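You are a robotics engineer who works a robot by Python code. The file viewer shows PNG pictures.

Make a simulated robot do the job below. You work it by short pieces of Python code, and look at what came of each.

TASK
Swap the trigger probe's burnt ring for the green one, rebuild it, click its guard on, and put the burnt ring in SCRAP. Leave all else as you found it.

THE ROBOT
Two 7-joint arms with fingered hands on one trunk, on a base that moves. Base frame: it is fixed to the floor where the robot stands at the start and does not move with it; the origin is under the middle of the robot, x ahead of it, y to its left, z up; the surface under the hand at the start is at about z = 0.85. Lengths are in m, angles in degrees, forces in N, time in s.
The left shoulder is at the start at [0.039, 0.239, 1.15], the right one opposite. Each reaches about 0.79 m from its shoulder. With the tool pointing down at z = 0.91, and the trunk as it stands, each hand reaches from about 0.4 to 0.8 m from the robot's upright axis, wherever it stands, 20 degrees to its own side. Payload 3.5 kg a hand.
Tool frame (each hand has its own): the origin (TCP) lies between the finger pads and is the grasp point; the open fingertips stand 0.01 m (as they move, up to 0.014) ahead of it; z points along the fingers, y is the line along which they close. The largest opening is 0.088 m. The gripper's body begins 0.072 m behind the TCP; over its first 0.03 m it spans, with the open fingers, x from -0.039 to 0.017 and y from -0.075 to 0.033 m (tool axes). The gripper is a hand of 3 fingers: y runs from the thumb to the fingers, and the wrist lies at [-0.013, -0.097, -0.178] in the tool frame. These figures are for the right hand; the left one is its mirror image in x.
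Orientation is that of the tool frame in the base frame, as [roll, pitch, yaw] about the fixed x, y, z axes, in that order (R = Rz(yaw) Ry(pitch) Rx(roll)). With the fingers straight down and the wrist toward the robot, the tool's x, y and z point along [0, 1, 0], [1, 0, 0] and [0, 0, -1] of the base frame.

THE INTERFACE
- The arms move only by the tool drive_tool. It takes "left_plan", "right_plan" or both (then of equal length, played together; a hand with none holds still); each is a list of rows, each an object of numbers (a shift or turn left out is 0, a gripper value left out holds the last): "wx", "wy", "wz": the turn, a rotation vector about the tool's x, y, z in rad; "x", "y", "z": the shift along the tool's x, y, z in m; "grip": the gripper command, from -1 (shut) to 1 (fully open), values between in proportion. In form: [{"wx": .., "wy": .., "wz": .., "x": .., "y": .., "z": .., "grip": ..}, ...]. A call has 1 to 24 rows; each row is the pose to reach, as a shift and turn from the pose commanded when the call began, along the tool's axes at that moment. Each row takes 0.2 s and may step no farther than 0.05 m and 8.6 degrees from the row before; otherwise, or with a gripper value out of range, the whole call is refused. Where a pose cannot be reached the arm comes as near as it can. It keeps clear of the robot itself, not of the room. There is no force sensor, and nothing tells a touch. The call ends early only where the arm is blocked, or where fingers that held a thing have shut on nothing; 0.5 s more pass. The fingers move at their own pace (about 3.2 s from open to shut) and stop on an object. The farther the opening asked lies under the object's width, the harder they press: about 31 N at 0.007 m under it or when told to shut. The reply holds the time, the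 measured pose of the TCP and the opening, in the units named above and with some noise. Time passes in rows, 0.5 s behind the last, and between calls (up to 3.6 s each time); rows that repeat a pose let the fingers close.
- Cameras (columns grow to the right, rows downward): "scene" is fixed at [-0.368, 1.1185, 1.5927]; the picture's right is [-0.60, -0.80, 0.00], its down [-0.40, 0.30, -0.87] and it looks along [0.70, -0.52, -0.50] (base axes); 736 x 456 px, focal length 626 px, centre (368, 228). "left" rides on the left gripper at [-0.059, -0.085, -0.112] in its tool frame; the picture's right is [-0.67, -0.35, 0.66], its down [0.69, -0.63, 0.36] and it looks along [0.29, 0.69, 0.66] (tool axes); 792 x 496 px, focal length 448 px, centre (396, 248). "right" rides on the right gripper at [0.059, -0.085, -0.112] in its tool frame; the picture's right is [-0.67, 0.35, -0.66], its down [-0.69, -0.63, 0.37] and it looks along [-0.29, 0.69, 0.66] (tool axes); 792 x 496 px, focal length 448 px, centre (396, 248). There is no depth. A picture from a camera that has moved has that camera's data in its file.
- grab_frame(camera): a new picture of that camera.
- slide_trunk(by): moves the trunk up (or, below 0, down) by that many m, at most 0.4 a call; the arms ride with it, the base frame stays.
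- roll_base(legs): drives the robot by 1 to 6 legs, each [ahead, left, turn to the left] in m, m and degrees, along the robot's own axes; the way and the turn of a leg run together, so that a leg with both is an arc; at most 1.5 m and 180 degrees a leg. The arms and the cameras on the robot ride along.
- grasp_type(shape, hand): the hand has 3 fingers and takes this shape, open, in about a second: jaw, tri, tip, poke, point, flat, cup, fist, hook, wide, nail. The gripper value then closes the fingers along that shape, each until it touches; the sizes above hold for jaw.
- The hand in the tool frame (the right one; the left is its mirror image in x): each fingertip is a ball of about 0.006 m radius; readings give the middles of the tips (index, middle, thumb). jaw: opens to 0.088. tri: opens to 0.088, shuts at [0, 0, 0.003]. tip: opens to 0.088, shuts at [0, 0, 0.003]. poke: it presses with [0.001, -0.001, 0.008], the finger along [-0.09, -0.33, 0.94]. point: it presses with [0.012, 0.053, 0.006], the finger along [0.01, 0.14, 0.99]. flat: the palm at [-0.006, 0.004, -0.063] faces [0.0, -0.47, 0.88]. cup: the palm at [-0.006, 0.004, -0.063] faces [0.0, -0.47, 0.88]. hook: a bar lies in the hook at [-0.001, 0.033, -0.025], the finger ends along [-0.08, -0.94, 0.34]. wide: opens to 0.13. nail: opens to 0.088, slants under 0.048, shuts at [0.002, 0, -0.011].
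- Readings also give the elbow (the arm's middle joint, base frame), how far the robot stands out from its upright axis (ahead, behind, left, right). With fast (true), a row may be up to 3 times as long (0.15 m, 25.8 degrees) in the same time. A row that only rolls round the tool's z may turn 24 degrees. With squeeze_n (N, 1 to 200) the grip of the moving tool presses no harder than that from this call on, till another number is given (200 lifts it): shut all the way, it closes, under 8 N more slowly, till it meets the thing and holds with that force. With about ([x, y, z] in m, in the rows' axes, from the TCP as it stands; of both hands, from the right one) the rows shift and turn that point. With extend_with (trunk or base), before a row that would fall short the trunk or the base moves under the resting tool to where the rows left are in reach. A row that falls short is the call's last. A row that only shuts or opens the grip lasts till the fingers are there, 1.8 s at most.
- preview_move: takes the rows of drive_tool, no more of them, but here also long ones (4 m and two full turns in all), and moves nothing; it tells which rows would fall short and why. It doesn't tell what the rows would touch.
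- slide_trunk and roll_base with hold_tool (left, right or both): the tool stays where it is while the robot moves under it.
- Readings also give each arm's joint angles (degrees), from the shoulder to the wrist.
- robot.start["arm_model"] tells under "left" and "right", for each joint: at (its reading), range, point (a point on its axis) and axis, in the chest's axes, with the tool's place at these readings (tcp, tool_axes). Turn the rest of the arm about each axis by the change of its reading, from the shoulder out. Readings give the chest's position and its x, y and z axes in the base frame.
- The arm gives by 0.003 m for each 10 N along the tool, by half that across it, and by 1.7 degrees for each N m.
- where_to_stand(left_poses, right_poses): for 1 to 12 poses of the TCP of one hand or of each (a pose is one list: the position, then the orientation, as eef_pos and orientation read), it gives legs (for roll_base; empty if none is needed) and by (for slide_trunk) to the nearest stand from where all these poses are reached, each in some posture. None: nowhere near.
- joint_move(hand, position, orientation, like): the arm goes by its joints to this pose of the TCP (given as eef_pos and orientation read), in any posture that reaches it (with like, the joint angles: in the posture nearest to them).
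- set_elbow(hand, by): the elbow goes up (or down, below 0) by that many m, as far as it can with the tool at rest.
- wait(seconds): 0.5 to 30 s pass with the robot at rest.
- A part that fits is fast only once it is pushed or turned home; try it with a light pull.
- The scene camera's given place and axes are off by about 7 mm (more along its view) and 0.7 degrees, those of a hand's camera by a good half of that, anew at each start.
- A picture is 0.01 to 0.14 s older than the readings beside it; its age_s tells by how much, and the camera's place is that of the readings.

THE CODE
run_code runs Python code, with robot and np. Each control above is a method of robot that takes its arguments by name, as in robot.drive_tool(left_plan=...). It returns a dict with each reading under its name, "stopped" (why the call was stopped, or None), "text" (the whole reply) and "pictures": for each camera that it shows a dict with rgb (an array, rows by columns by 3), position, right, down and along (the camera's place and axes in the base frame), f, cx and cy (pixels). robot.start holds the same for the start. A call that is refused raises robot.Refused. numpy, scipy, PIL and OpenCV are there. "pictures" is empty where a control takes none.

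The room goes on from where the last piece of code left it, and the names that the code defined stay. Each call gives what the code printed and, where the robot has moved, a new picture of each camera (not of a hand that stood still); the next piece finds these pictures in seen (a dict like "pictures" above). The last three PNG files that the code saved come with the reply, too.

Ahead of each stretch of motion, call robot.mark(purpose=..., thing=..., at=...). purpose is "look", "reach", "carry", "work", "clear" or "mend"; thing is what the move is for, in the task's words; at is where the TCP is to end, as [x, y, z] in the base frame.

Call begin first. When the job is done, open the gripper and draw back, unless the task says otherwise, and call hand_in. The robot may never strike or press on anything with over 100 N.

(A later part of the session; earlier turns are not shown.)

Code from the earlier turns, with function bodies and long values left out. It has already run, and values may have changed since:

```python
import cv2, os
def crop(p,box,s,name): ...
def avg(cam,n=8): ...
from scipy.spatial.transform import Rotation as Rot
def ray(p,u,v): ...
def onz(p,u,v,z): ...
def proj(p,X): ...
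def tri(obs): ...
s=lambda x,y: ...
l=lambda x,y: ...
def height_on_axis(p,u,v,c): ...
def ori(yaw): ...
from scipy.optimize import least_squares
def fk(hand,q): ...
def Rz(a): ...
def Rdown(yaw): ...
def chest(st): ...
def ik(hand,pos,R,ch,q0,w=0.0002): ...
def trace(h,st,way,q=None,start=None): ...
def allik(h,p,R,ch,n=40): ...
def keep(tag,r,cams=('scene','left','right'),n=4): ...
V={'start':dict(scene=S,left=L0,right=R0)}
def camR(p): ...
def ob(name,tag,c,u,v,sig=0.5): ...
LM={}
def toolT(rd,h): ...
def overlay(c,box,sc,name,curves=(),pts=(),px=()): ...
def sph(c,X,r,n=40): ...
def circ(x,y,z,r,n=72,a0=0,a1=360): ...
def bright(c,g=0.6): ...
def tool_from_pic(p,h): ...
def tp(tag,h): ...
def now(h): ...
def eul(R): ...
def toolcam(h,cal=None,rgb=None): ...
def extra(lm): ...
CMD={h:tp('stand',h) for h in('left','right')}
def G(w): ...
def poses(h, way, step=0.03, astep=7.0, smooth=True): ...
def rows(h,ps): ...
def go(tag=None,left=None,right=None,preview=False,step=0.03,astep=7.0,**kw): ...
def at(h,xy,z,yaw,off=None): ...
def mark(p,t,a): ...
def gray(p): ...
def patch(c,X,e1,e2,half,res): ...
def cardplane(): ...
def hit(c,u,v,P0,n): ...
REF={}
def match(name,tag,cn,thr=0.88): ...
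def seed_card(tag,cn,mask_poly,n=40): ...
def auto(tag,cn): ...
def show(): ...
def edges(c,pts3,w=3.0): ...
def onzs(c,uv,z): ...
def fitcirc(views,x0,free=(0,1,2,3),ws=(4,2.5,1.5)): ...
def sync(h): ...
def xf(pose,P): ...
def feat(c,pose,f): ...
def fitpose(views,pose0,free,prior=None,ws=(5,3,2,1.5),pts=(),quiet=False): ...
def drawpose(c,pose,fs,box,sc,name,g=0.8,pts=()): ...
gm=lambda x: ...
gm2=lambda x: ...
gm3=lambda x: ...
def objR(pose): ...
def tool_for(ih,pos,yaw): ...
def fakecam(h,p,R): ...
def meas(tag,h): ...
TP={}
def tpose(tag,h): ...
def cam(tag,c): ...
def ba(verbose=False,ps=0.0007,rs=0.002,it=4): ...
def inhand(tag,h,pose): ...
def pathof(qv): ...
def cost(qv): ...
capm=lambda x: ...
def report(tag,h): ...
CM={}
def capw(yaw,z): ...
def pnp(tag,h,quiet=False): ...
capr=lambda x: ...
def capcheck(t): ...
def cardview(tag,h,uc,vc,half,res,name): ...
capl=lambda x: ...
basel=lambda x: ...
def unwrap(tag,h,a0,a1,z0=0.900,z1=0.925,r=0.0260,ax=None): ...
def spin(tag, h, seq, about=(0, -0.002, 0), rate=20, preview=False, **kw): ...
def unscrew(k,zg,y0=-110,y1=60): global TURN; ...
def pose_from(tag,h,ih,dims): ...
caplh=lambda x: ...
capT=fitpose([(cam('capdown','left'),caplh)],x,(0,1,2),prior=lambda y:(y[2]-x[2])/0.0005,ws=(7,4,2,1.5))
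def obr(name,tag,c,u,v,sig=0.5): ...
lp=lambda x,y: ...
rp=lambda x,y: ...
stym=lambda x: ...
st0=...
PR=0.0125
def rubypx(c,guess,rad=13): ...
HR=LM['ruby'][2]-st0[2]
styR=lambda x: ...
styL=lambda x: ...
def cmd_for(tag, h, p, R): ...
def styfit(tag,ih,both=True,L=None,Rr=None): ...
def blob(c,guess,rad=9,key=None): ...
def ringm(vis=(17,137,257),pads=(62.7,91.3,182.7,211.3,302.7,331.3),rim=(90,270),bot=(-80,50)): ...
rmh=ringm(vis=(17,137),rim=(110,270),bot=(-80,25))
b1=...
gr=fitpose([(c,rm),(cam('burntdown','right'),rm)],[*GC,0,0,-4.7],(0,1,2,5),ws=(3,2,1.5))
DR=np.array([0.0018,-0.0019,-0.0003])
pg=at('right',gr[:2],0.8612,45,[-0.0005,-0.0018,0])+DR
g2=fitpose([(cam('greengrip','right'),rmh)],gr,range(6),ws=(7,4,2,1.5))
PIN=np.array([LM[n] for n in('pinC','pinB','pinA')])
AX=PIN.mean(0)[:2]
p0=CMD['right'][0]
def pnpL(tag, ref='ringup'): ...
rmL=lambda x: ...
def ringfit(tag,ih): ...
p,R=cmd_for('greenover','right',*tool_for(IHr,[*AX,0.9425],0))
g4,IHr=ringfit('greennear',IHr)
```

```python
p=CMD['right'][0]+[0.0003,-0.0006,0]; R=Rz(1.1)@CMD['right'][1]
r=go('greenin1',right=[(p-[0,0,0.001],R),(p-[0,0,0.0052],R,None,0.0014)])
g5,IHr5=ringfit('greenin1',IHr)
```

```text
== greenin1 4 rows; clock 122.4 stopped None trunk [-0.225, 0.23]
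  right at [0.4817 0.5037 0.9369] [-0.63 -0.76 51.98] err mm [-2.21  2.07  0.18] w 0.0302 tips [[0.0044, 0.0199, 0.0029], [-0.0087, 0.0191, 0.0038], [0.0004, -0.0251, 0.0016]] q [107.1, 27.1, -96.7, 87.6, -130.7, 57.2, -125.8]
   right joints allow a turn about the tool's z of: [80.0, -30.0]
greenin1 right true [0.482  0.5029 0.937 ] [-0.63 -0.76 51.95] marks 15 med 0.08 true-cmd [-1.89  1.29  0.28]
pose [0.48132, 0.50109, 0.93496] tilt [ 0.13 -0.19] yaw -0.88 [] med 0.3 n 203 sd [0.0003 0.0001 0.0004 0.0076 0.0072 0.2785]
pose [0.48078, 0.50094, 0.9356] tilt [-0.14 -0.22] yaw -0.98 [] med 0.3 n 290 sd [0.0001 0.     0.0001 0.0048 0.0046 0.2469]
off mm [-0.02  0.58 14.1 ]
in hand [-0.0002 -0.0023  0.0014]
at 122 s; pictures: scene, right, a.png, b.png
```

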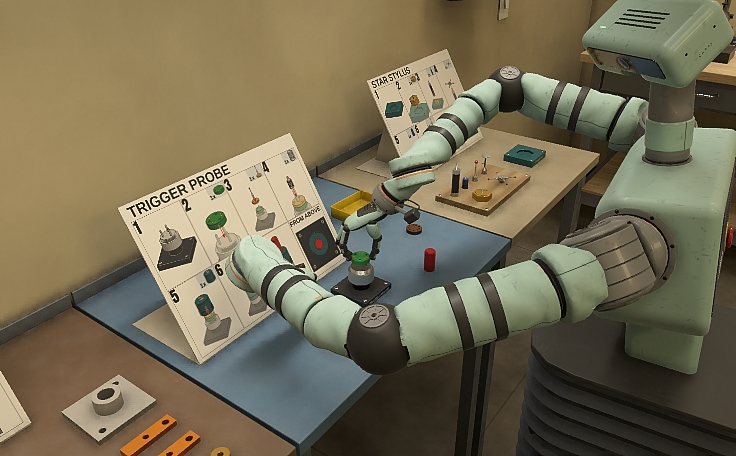

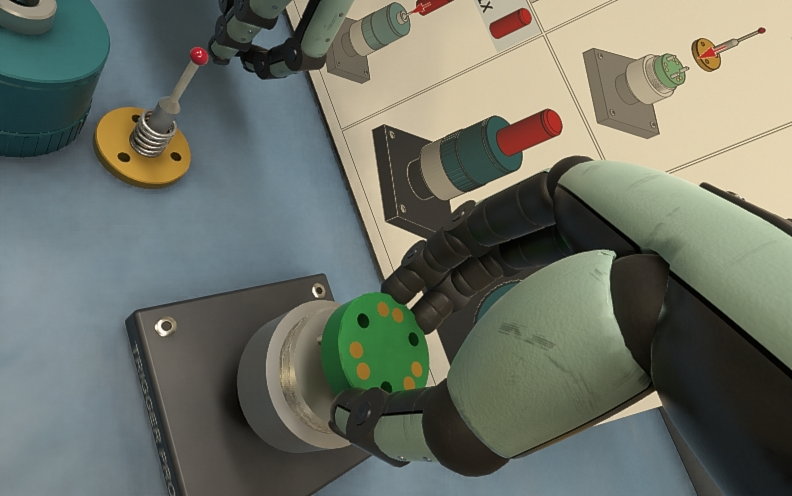

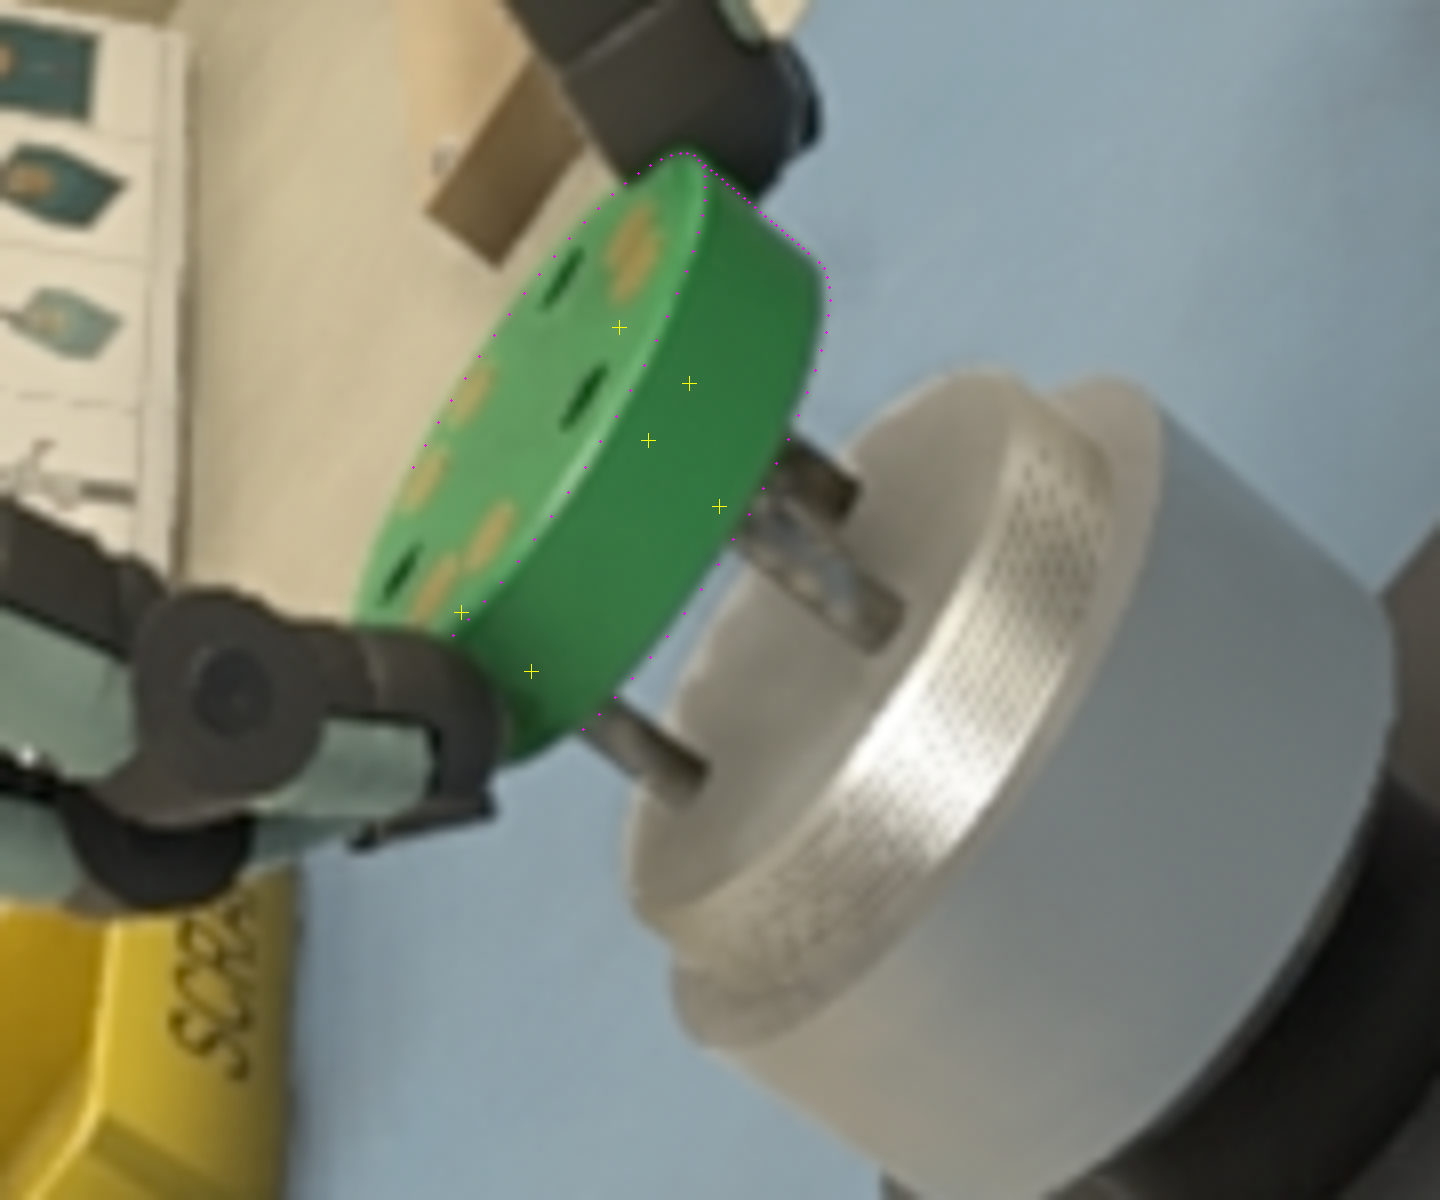

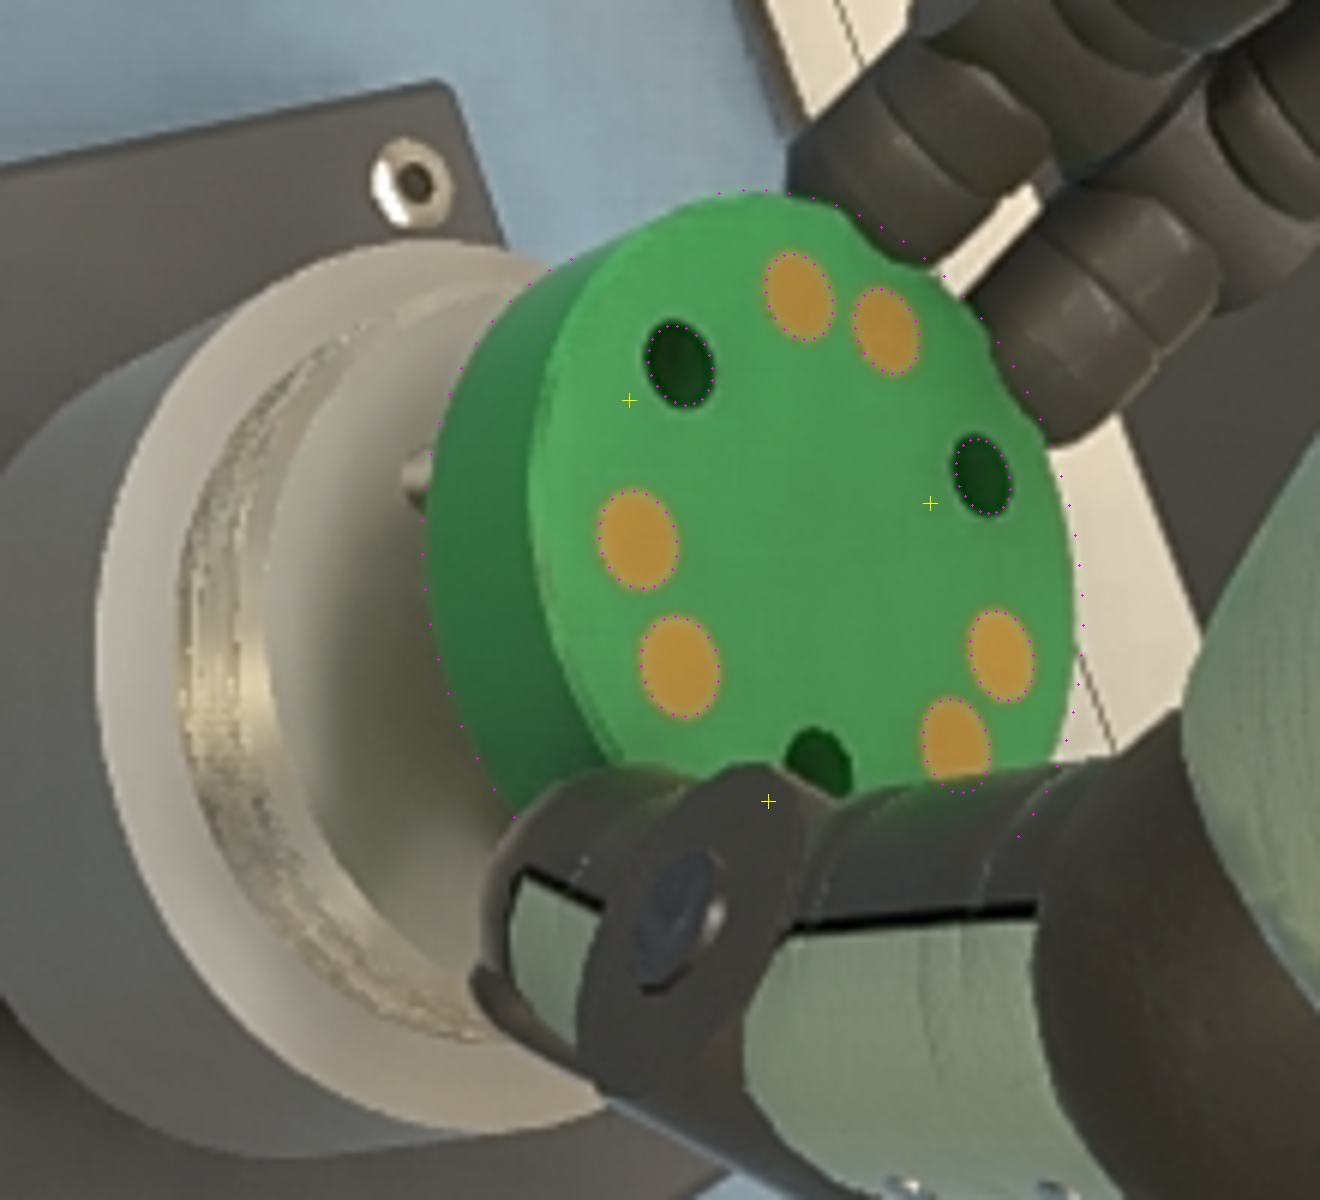

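```python
p=CMD['right'][0]+[0,-0.0005,0]
r=go('greenseat',right=[(p-[0,0,0.012],Rz(0.5)@CMD['right'][1],None,0.003),(p-[0,0,0.016],None,None,0.002)])
rmh0=rmh; rmh=ringm(vis=(),pads=(62.7,182.7,211.3,331.3),rim=(110,270),bot=(-80,25))
g6,_=ringfit('greenseat',IHr)
pnp('ringgrip','right'); bb_=fitpose([(cam('ringgrip','right'),rmh),(cam('ringgrip','left'),rmL)],b1,range(6),ws=(3,2,1.5))
```

```text
== greenseat 7 rows; clock 124.0 stopped None trunk [-0.225, 0.23]
  right at [0.4821 0.5023 0.924 ] [-0.62 -0.74 52.56] err mm [-1.76  1.19  3.22] w 0.0309 tips [[0.0044, 0.0199, 0.0029], [-0.0101, 0.0189, 0.003], [0.0004, -0.0251, 0.0016]] q [105.6, 26.4, -97.3, 86.9, -131.9, 56.0, -125.3]
   right joints allow a turn about the tool's z of: [80.0, -20.0]
greenseat right true [0.4824 0.5026 0.9233] [-0.64 -0.69 52.49] marks 12 med 0.11 true-cmd [-1.47  1.52  2.59]
pose [0.48225, 0.50055, 0.92181] tilt [ 0.03 -0.33] yaw -0.03 [] med 0.23 n 126 sd [0.0004 0.0001 0.0004 0.0096 0.0075 0.3138]
pose [0.48181, 0.50043, 0.92226] tilt [-0.6  -0.42] yaw -0.16 [] med 0.28 n 210 sd [0.0001 0.0001 0.0001 0.0053 0.0049 0.2919]
off mm [ 1.04 -0.02  0.76]
in hand [-0.0008 -0.0021  0.0011]
ringgrip right true [0.4827 0.5019 0.9236] [ 0.16 -0.   49.94] marks 12 med 0.09 true-cmd [-1.05  0.99  1.85]
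pose [0.48142, 0.50079, 0.92241] tilt [-0.98  0.24] yaw -1.38 [] med 0.21 n 209 sd [0.0001 0.0001 0.0001 0.0051 0.0048 0.2653]
at 124 s; pictures: scene, right, a.png, b.png
```

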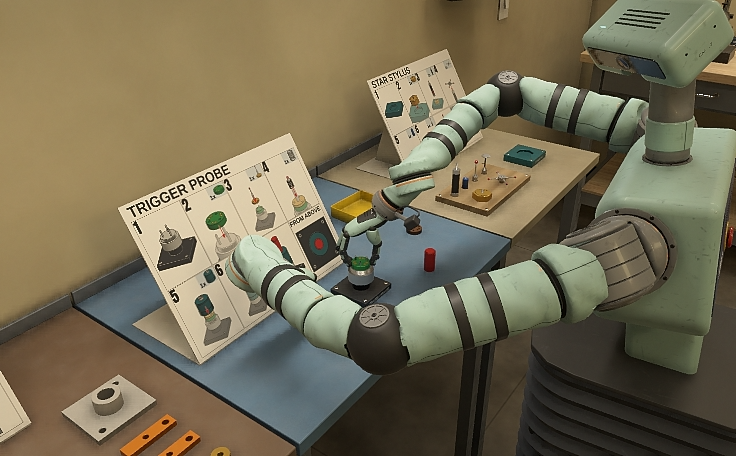

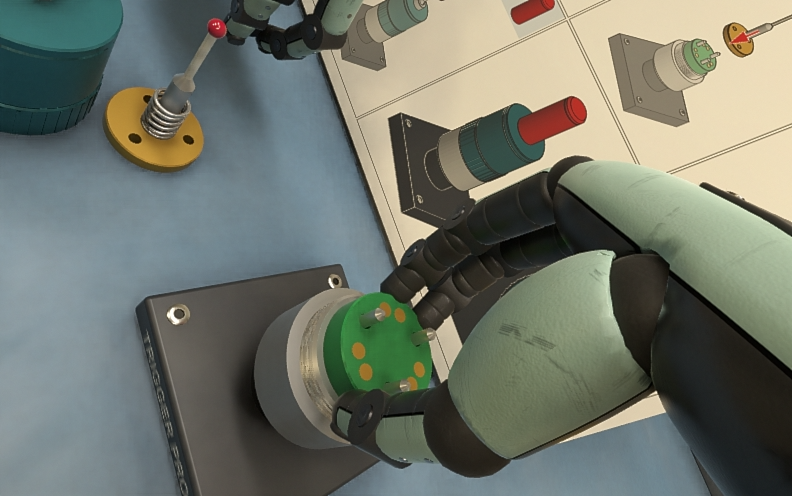

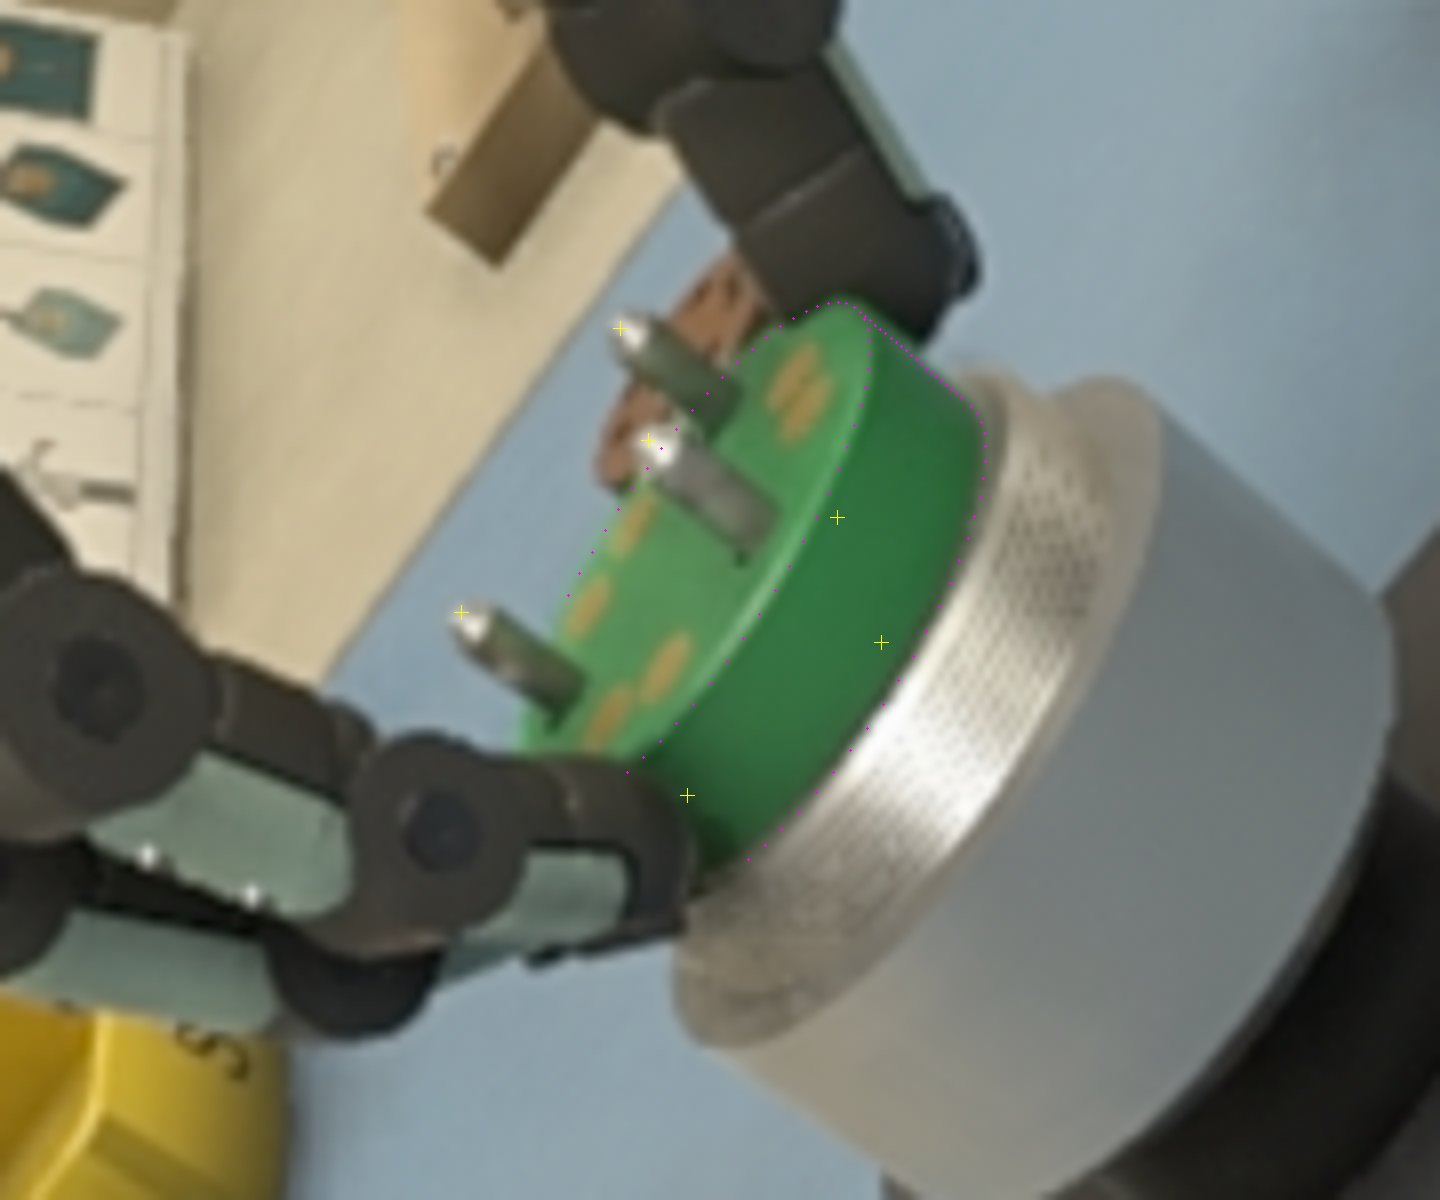

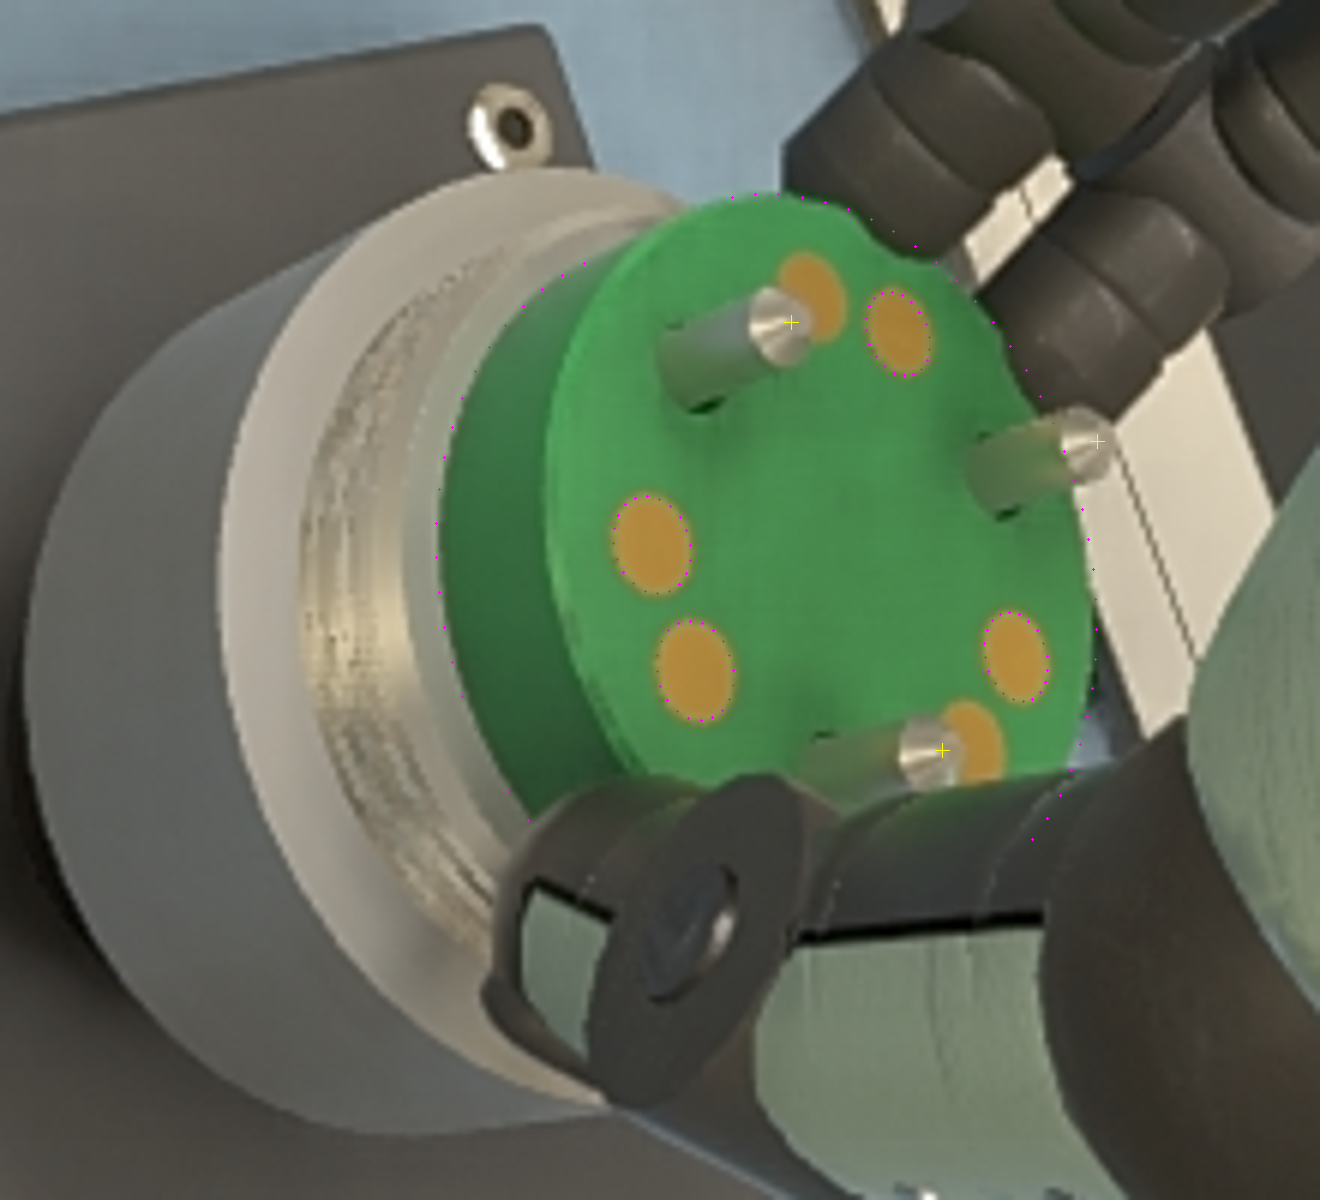

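```python
rmh=rmh0
cr,cl=cam('greenover','right'),cam('greenover','left')
rb=tri([(cr,*rubypx(cr,(194,72))),(cl,*rubypx(cl,(414,163))),(cam('greenseat','right'),*rubypx(cam('greenseat','right'),(217,28)))]); print(rb)
hs=[onz(cr,*blob(cr,g,8),0.8572) for g in[(126,165),(175,164)]]; print(hs,[np.degrees(np.arctan2(*(h-rb[0])[1::-1])) for h in hs])
y0=np.degrees(np.arctan2(*(hs[0]-rb[0])[1::-1]))-137
sA=lambda x:[('c',0,x[6],-150,150),('c',x[7],x[8],-70,70)]+[('o',0.0005,PR,a,0.0023) for a in(17,137,257)]
sT=fitpose([(cr,styR),(cam('greenseat','right'),styR),(cl,sA)],[*rb[0][:2],0.857,0,0,y0,*st0[6:]],(0,1,2,5),ws=(4,2,1.5))
capA=lambda x:[('c',0,x[6],-180,180),('c',x[7],x[8],-180,180),('c',x[9],x[10],-80,80)]
capT=fitpose([(cr,capA),(cl,capA),(cam('prering','right'),capA)],capT,(0,1,2),ws=(6,4,2,1.5))
drawpose(cl,sT,sA,(380,130,600,310),6,'a.png'); drawpose(cl,capT,capA,(480,20,790,290),4,'b.png')
print(np.linalg.norm(capT[:2]-sT[:2]))
for y in(-70,-80,-90,-100): print(y,Rdown(y).T@(capT[:3]-sT[:3]),[(y-sT[5]+k*120) for k in range(-3,3)])
```

```text
(array([0.4262, 0.6077, 0.917 ]), [0.0, 0.0001, 0.0002])
[array([0.4183, 0.5977, 0.8572]), array([0.4384, 0.6052, 0.8572])] [np.float64(-128.35016631658007), np.float64(-11.257650392027893)]
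pose [0.42646, 0.60788, 0.85588] tilt [0. 0.] yaw -266.77 [0.01894, -0.00488, 0.01942, -0.01616, 0.01892, -0.02304, 0.02614, 0.00398] med 0.28 n 382 sd [0.     0.     0.0001 0.2932]
pose [0.37743, 0.61475, 0.89643] tilt [0. 0.] yaw -49.77 [0.02547, 0.00794, 0.00902, -0.04663, 0.02568, 0.02546, -0.06781, 0.02589, 0.00496] med 0.24 n 338 sd [0. 0. 0.]
0.04950844950935791
-70 [-0.0437 -0.0232 -0.0406] [np.float64(-163.2294340010938), np.float64(-43.22943400109381), np.float64(76.77056599890619), np.float64(196.7705659989062), np.float64(316.7705659989062), np.float64(436.7705659989062)]
-80 [-0.0471 -0.0153 -0.0406] [np.float64(-173.2294340010938), np.float64(-53.22943400109381), np.float64(66.77056599890619), np.float64(186.7705659989062), np.float64(306.7705659989062), np.float64(426.7705659989062)]
-90 [-0.049  -0.0069 -0.0406] [np.float64(-183.2294340010938), np.float64(-63.22943400109381), np.float64(56.77056599890619), np.float64(176.7705659989062), np.float64(296.7705659989062), np.float64(416.7705659989062)]
-100 [-0.0495  0.0018 -0.0406] [np.float64(-193.2294340010938), np.float64(-73.22943400109381), np.float64(46.77056599890619), np.float64(166.7705659989062), np.float64(286.7705659989062), np.float64(406.7705659989062)]
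at 124 s; pictures: a.png, b.png
```

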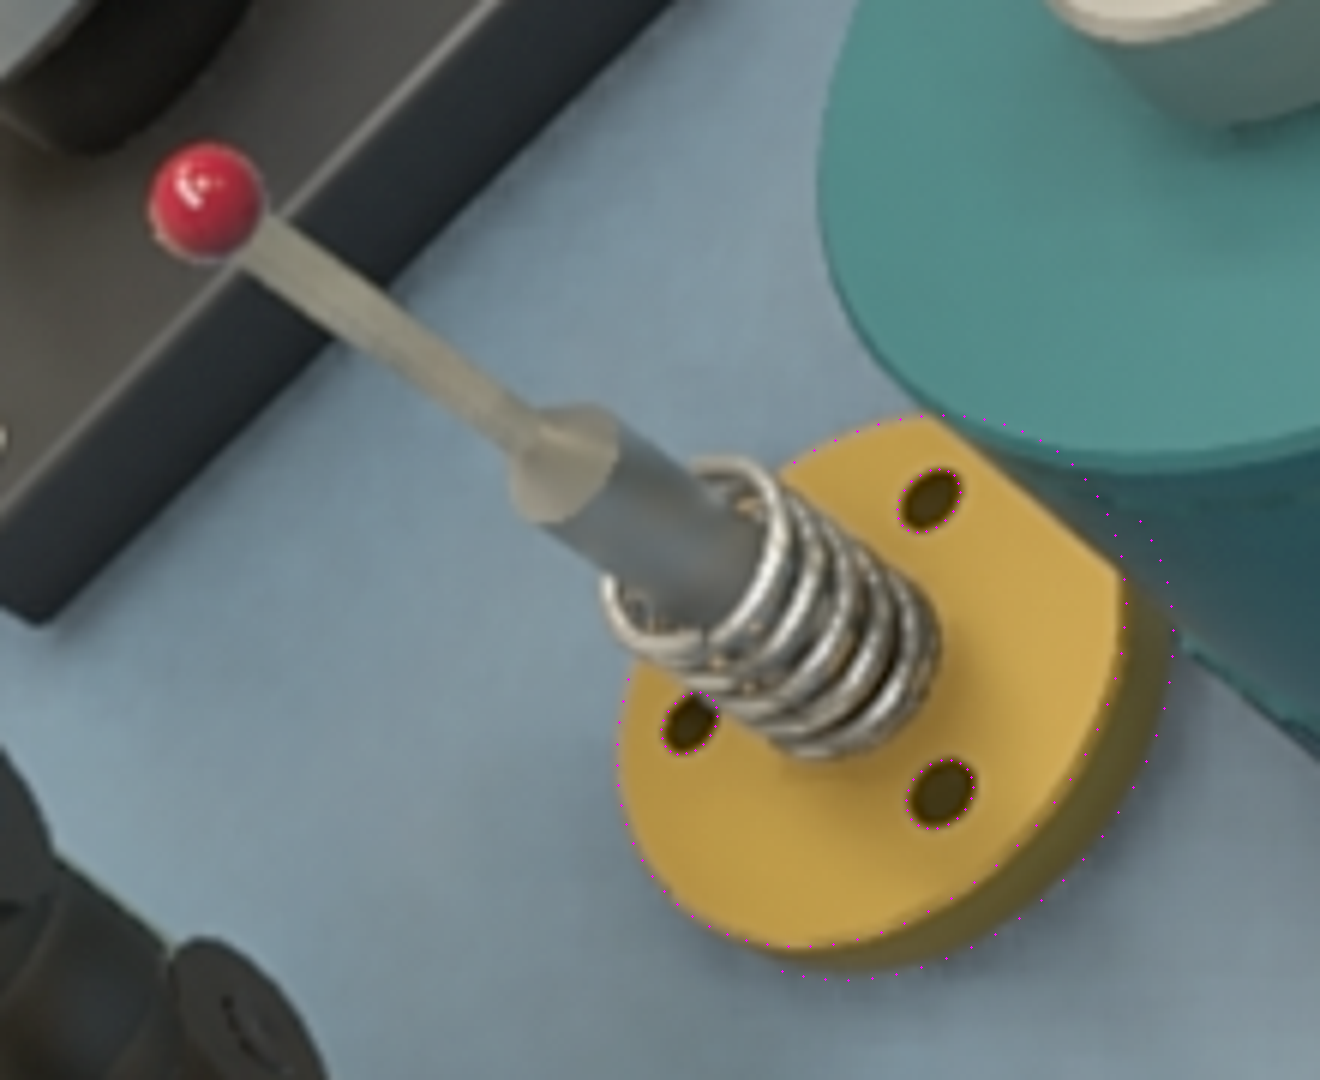

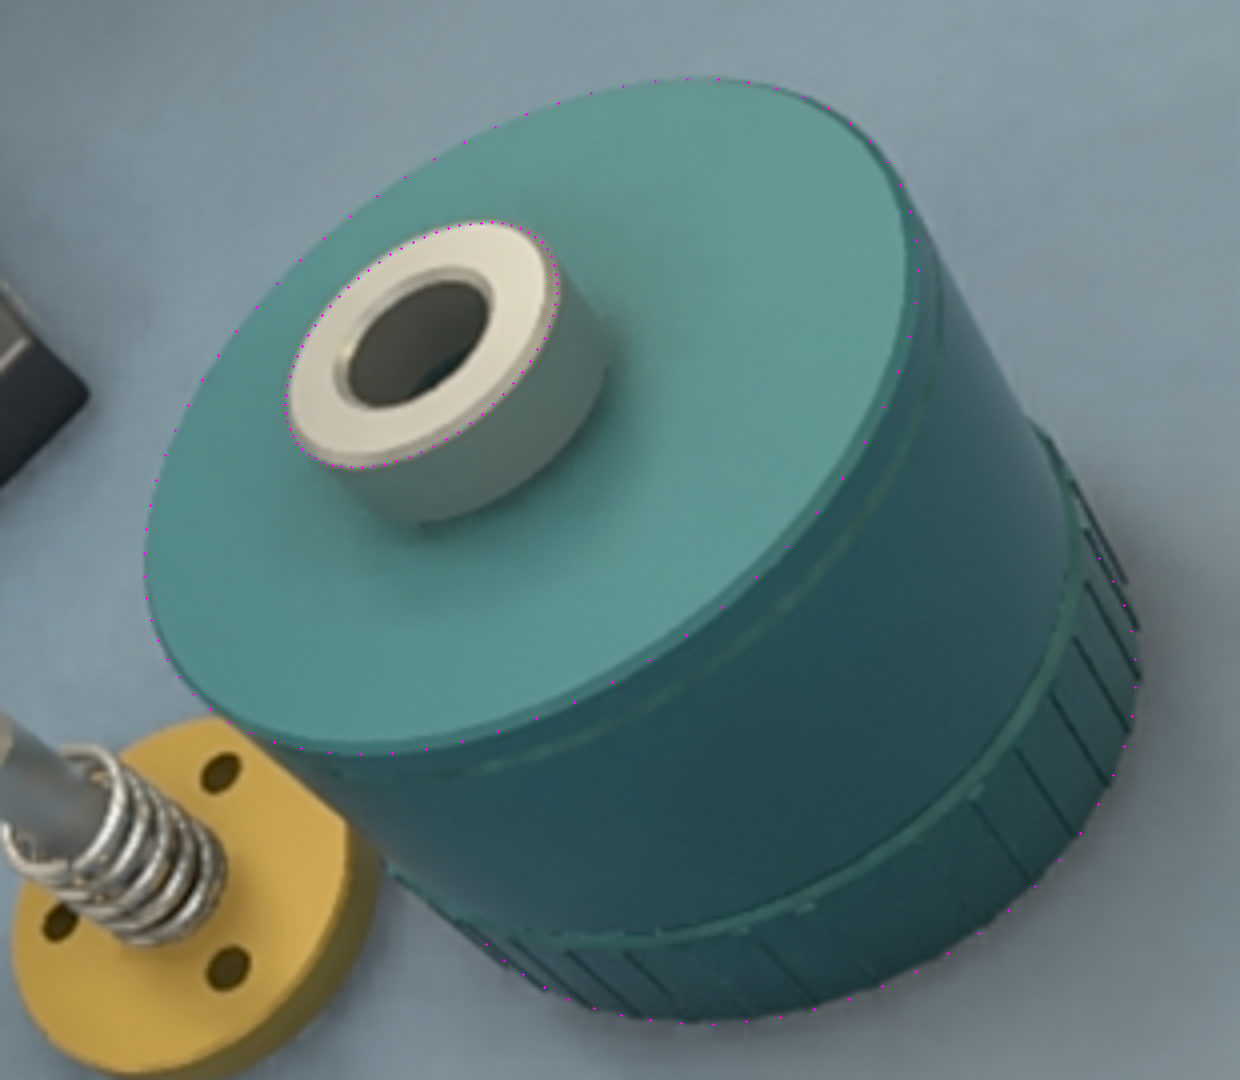

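```python
WP4=np.array([0.432,0.36,0.985])
print(np.round(proj(fakecam('right',WP4,Rdown(69)),np.array([[*AX,0.92],[*AX,1.0],[*sT[:2],0.85],[*sT[:2],0.92]]))))
RS=Rdown(-80)@Rot.from_euler('x',-1.2,degrees=True).as_matrix(); print((RS@[0,-0.025,0])[2])
DLs=np.array([-0.0003,-0.0005,0.001])
ps=at('left',sT[:2],0.8585,RS,[0.0005,-0.002,0])+DLs
pl=CMD['left'][0]; pr=CMD['right'][0]
mark('clear','green ring',WP4)
r=go('greenrel',right=[(pr+[0,0,0.0015],None,None),(pr+[0,0,0.0015],None,G(0.052))],left=[(pl,None,G(0.03)),(pl,None,G(0.054))])
LW=[(pl+[0,-0.003,0.03],None,None,0.016),(np.r_[ps[:2],0.94]+[0.012,0.022,0],RS,None,0.02),(np.r_[ps[:2],0.938],RS,None,0.014),(np.r_[ps[:2],0.915],RS,None,0.012)]
RW=[(pr+[0,0,0.028],None,None,0.014),(WP4,69)]
mark('mend','stylus with its spring',ps)
r=go('presty2',left=LW,right=RW,step=0.027)
pnp('presty2','left'); pnp('presty2','right')
```

```text
[[405. 182.]
 [507. 111.]
 [308.  89.]
 [360.  30.]]
-0.000523560497083927
== greenrel 2 rows; clock 125.6 stopped None trunk [-0.225, 0.23]
  left at [0.4511 0.653  0.8889] [  2.61  -6.5  -67.1 ] err mm [-0.59  1.06 -2.57] w 0.0536 tips [[-0.0048, 0.0337, 0.0035], [0.0086, 0.0331, 0.0042], [0.0016, -0.034, 0.0017]] q [62.4, 55.5, -49.0, 67.9, 140.3, -85.3, -52.1]
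   left joints allow a turn about the tool's z of: [190.0, -160.0]
  right at [0.4816 0.5021 0.9228] [-0.65 -0.64 52.53] err mm [-2.32  1.    0.52] w 0.0515 tips [[0.0048, 0.0326, 0.0027], [-0.0093, 0.0319, 0.0035], [-0.0007, -0.0337, 0.0029]] q [105.7, 26.4, -97.3, 87.1, -132.1, 56.1, -125.1]
   right joints allow a turn about the tool's z of: [80.0, -30.0]
== presty2 9 rows; clock 128.0 stopped None trunk [-0.225, 0.23]
  left at [0.4231 0.6066 0.9145] [  0.02  -1.27 -79.87] err mm [-2.96  1.26 -0.47] w 0.0531 tips [[-0.0048, 0.0337, 0.0035], [0.0086, 0.0331, 0.0042], [0.0016, -0.034, 0.0017]] q [67.2, 57.2, -53.6, 78.4, 143.1, -93.3, -46.0]
   left joints allow a turn about the tool's z of: [40.0, -160.0]
  right at [0.4323 0.3622 0.9857] [ 0.12 -0.03 69.14] err mm [0.26 2.21 0.66] w 0.0517 tips [[0.0048, 0.0326, 0.0027], [-0.0093, 0.0319, 0.0035], [-0.0007, -0.0337, 0.0029]] q [110.4, 56.7, -96.4, 123.3, -125.7, 50.5, -135.7]
   right joints allow a turn about the tool's z of: [360.0, -20.0]
presty2 left true [0.423  0.6056 0.9153] [  0.06  -1.29 -79.92] marks 1 med 0.22 true-cmd [-2.99  0.23  0.28]
presty2 right true [0.4318 0.3621 0.9858] [ 0.16 -0.09 69.14] marks 26 med 0.09 true-cmd [-0.19  2.09  0.82]
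at 128 s; pictures: scene, right, left
```

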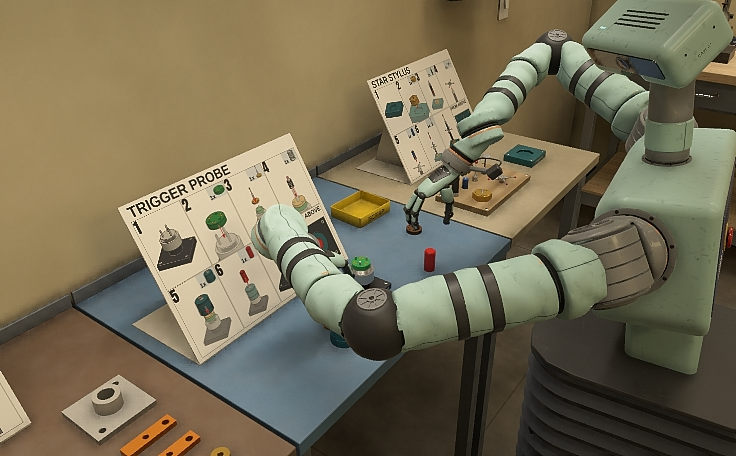

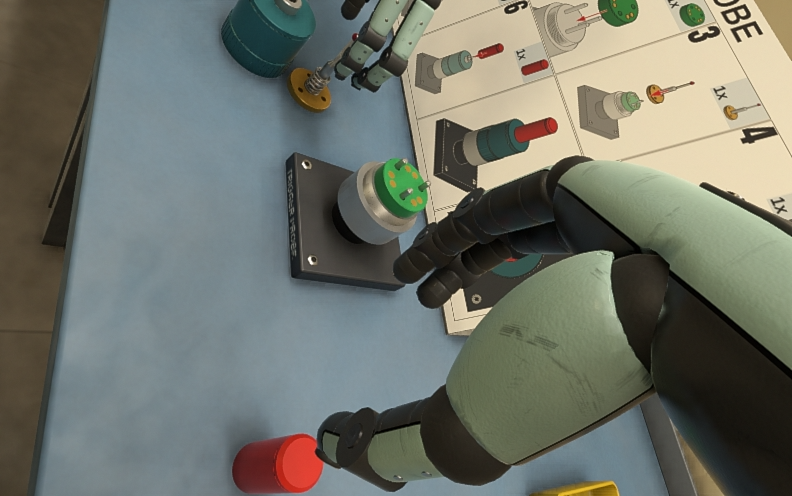

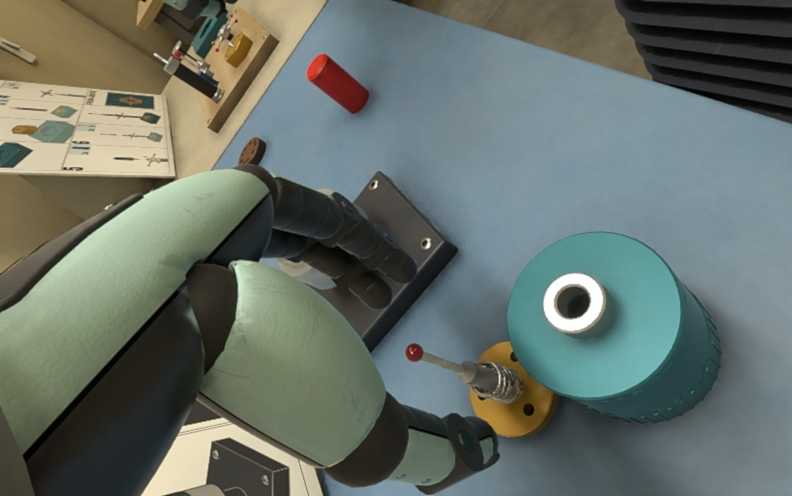

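```python
def locL(tag,fs=capA):
    TP.pop((tag,'left'),None); c=cam(tag,'left')
    x=fitpose([(c,fs)],capT,(0,1,2),ws=(7,4,2,1.5),prior=lambda y:(y[:3]-capT[:3])/0.002,quiet=True)
    p,R=tpose(tag,'left'); TP[(tag,'left')]=(p-(x[:3]-capT[:3]),R)
    print('left true',TP[(tag,'left')][0],'vis corr',np.round((capT[:3]-x[:3])*1000,2),'true-cmd',np.round((TP[(tag,'left')][0]-CM[(tag,'left')][0])*1000,2),'plate in tool',R.T@(sT[:3]-TP[(tag,'left')][0]))
locL('presty2')
ps=at('left',sT[:2],0.8585,RS,[0.0005,-0.002,0])+[0.0018,-0.0004,0.0005]
r=go('styaround2',left=[(ps+[0,0,0.035],RS,None),(ps+[0,0,0.015],RS,G(0.049),0.01),(ps+[0,0,0.005],RS,None,0.005)])
locL('styaround2'); pnp('styaround2','right')
drawpose(cam('styaround2','right'),sT,styR,(210,0,430,150),6,'a.png',pts=xf(sT,[0,0,HR])); drawpose(cam('styaround2','left'),sT,sA,(330,250,560,460),6,'b.png')
```

```text
left true [0.4238 0.6067 0.9163] vis corr [0.75 0.08 1.77] true-cmd [-2.21  1.34  1.31] plate in tool [ 0.0028 -0.0021  0.0604]
== styaround2 5 rows; clock 129.4 stopped None trunk [-0.225, 0.23]
  left at [0.4273 0.605  0.8643] [  0.01  -1.31 -79.9 ] err mm [-0.87 -0.42  0.29] w 0.0485 tips [[-0.0055, 0.0303, 0.0031], [0.0085, 0.0314, 0.0036], [0.0, -0.0308, 0.0018]] q [63.3, 53.0, -53.6, 73.7, 138.7, -90.8, -51.4]
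   left joints allow a turn about the tool's z of: [190.0, -160.0]
left true [0.4283 0.6054 0.8646] vis corr [1.08 0.37 0.32] true-cmd [ 0.21 -0.05  0.61] plate in tool [-0.0014 -0.003   0.0087]
styaround2 right true [0.432  0.362  0.9856] [ 0.17 -0.09 69.13] marks 26 med 0.08 true-cmd None
at 129 s; pictures: scene, left, a.png, b.png
```

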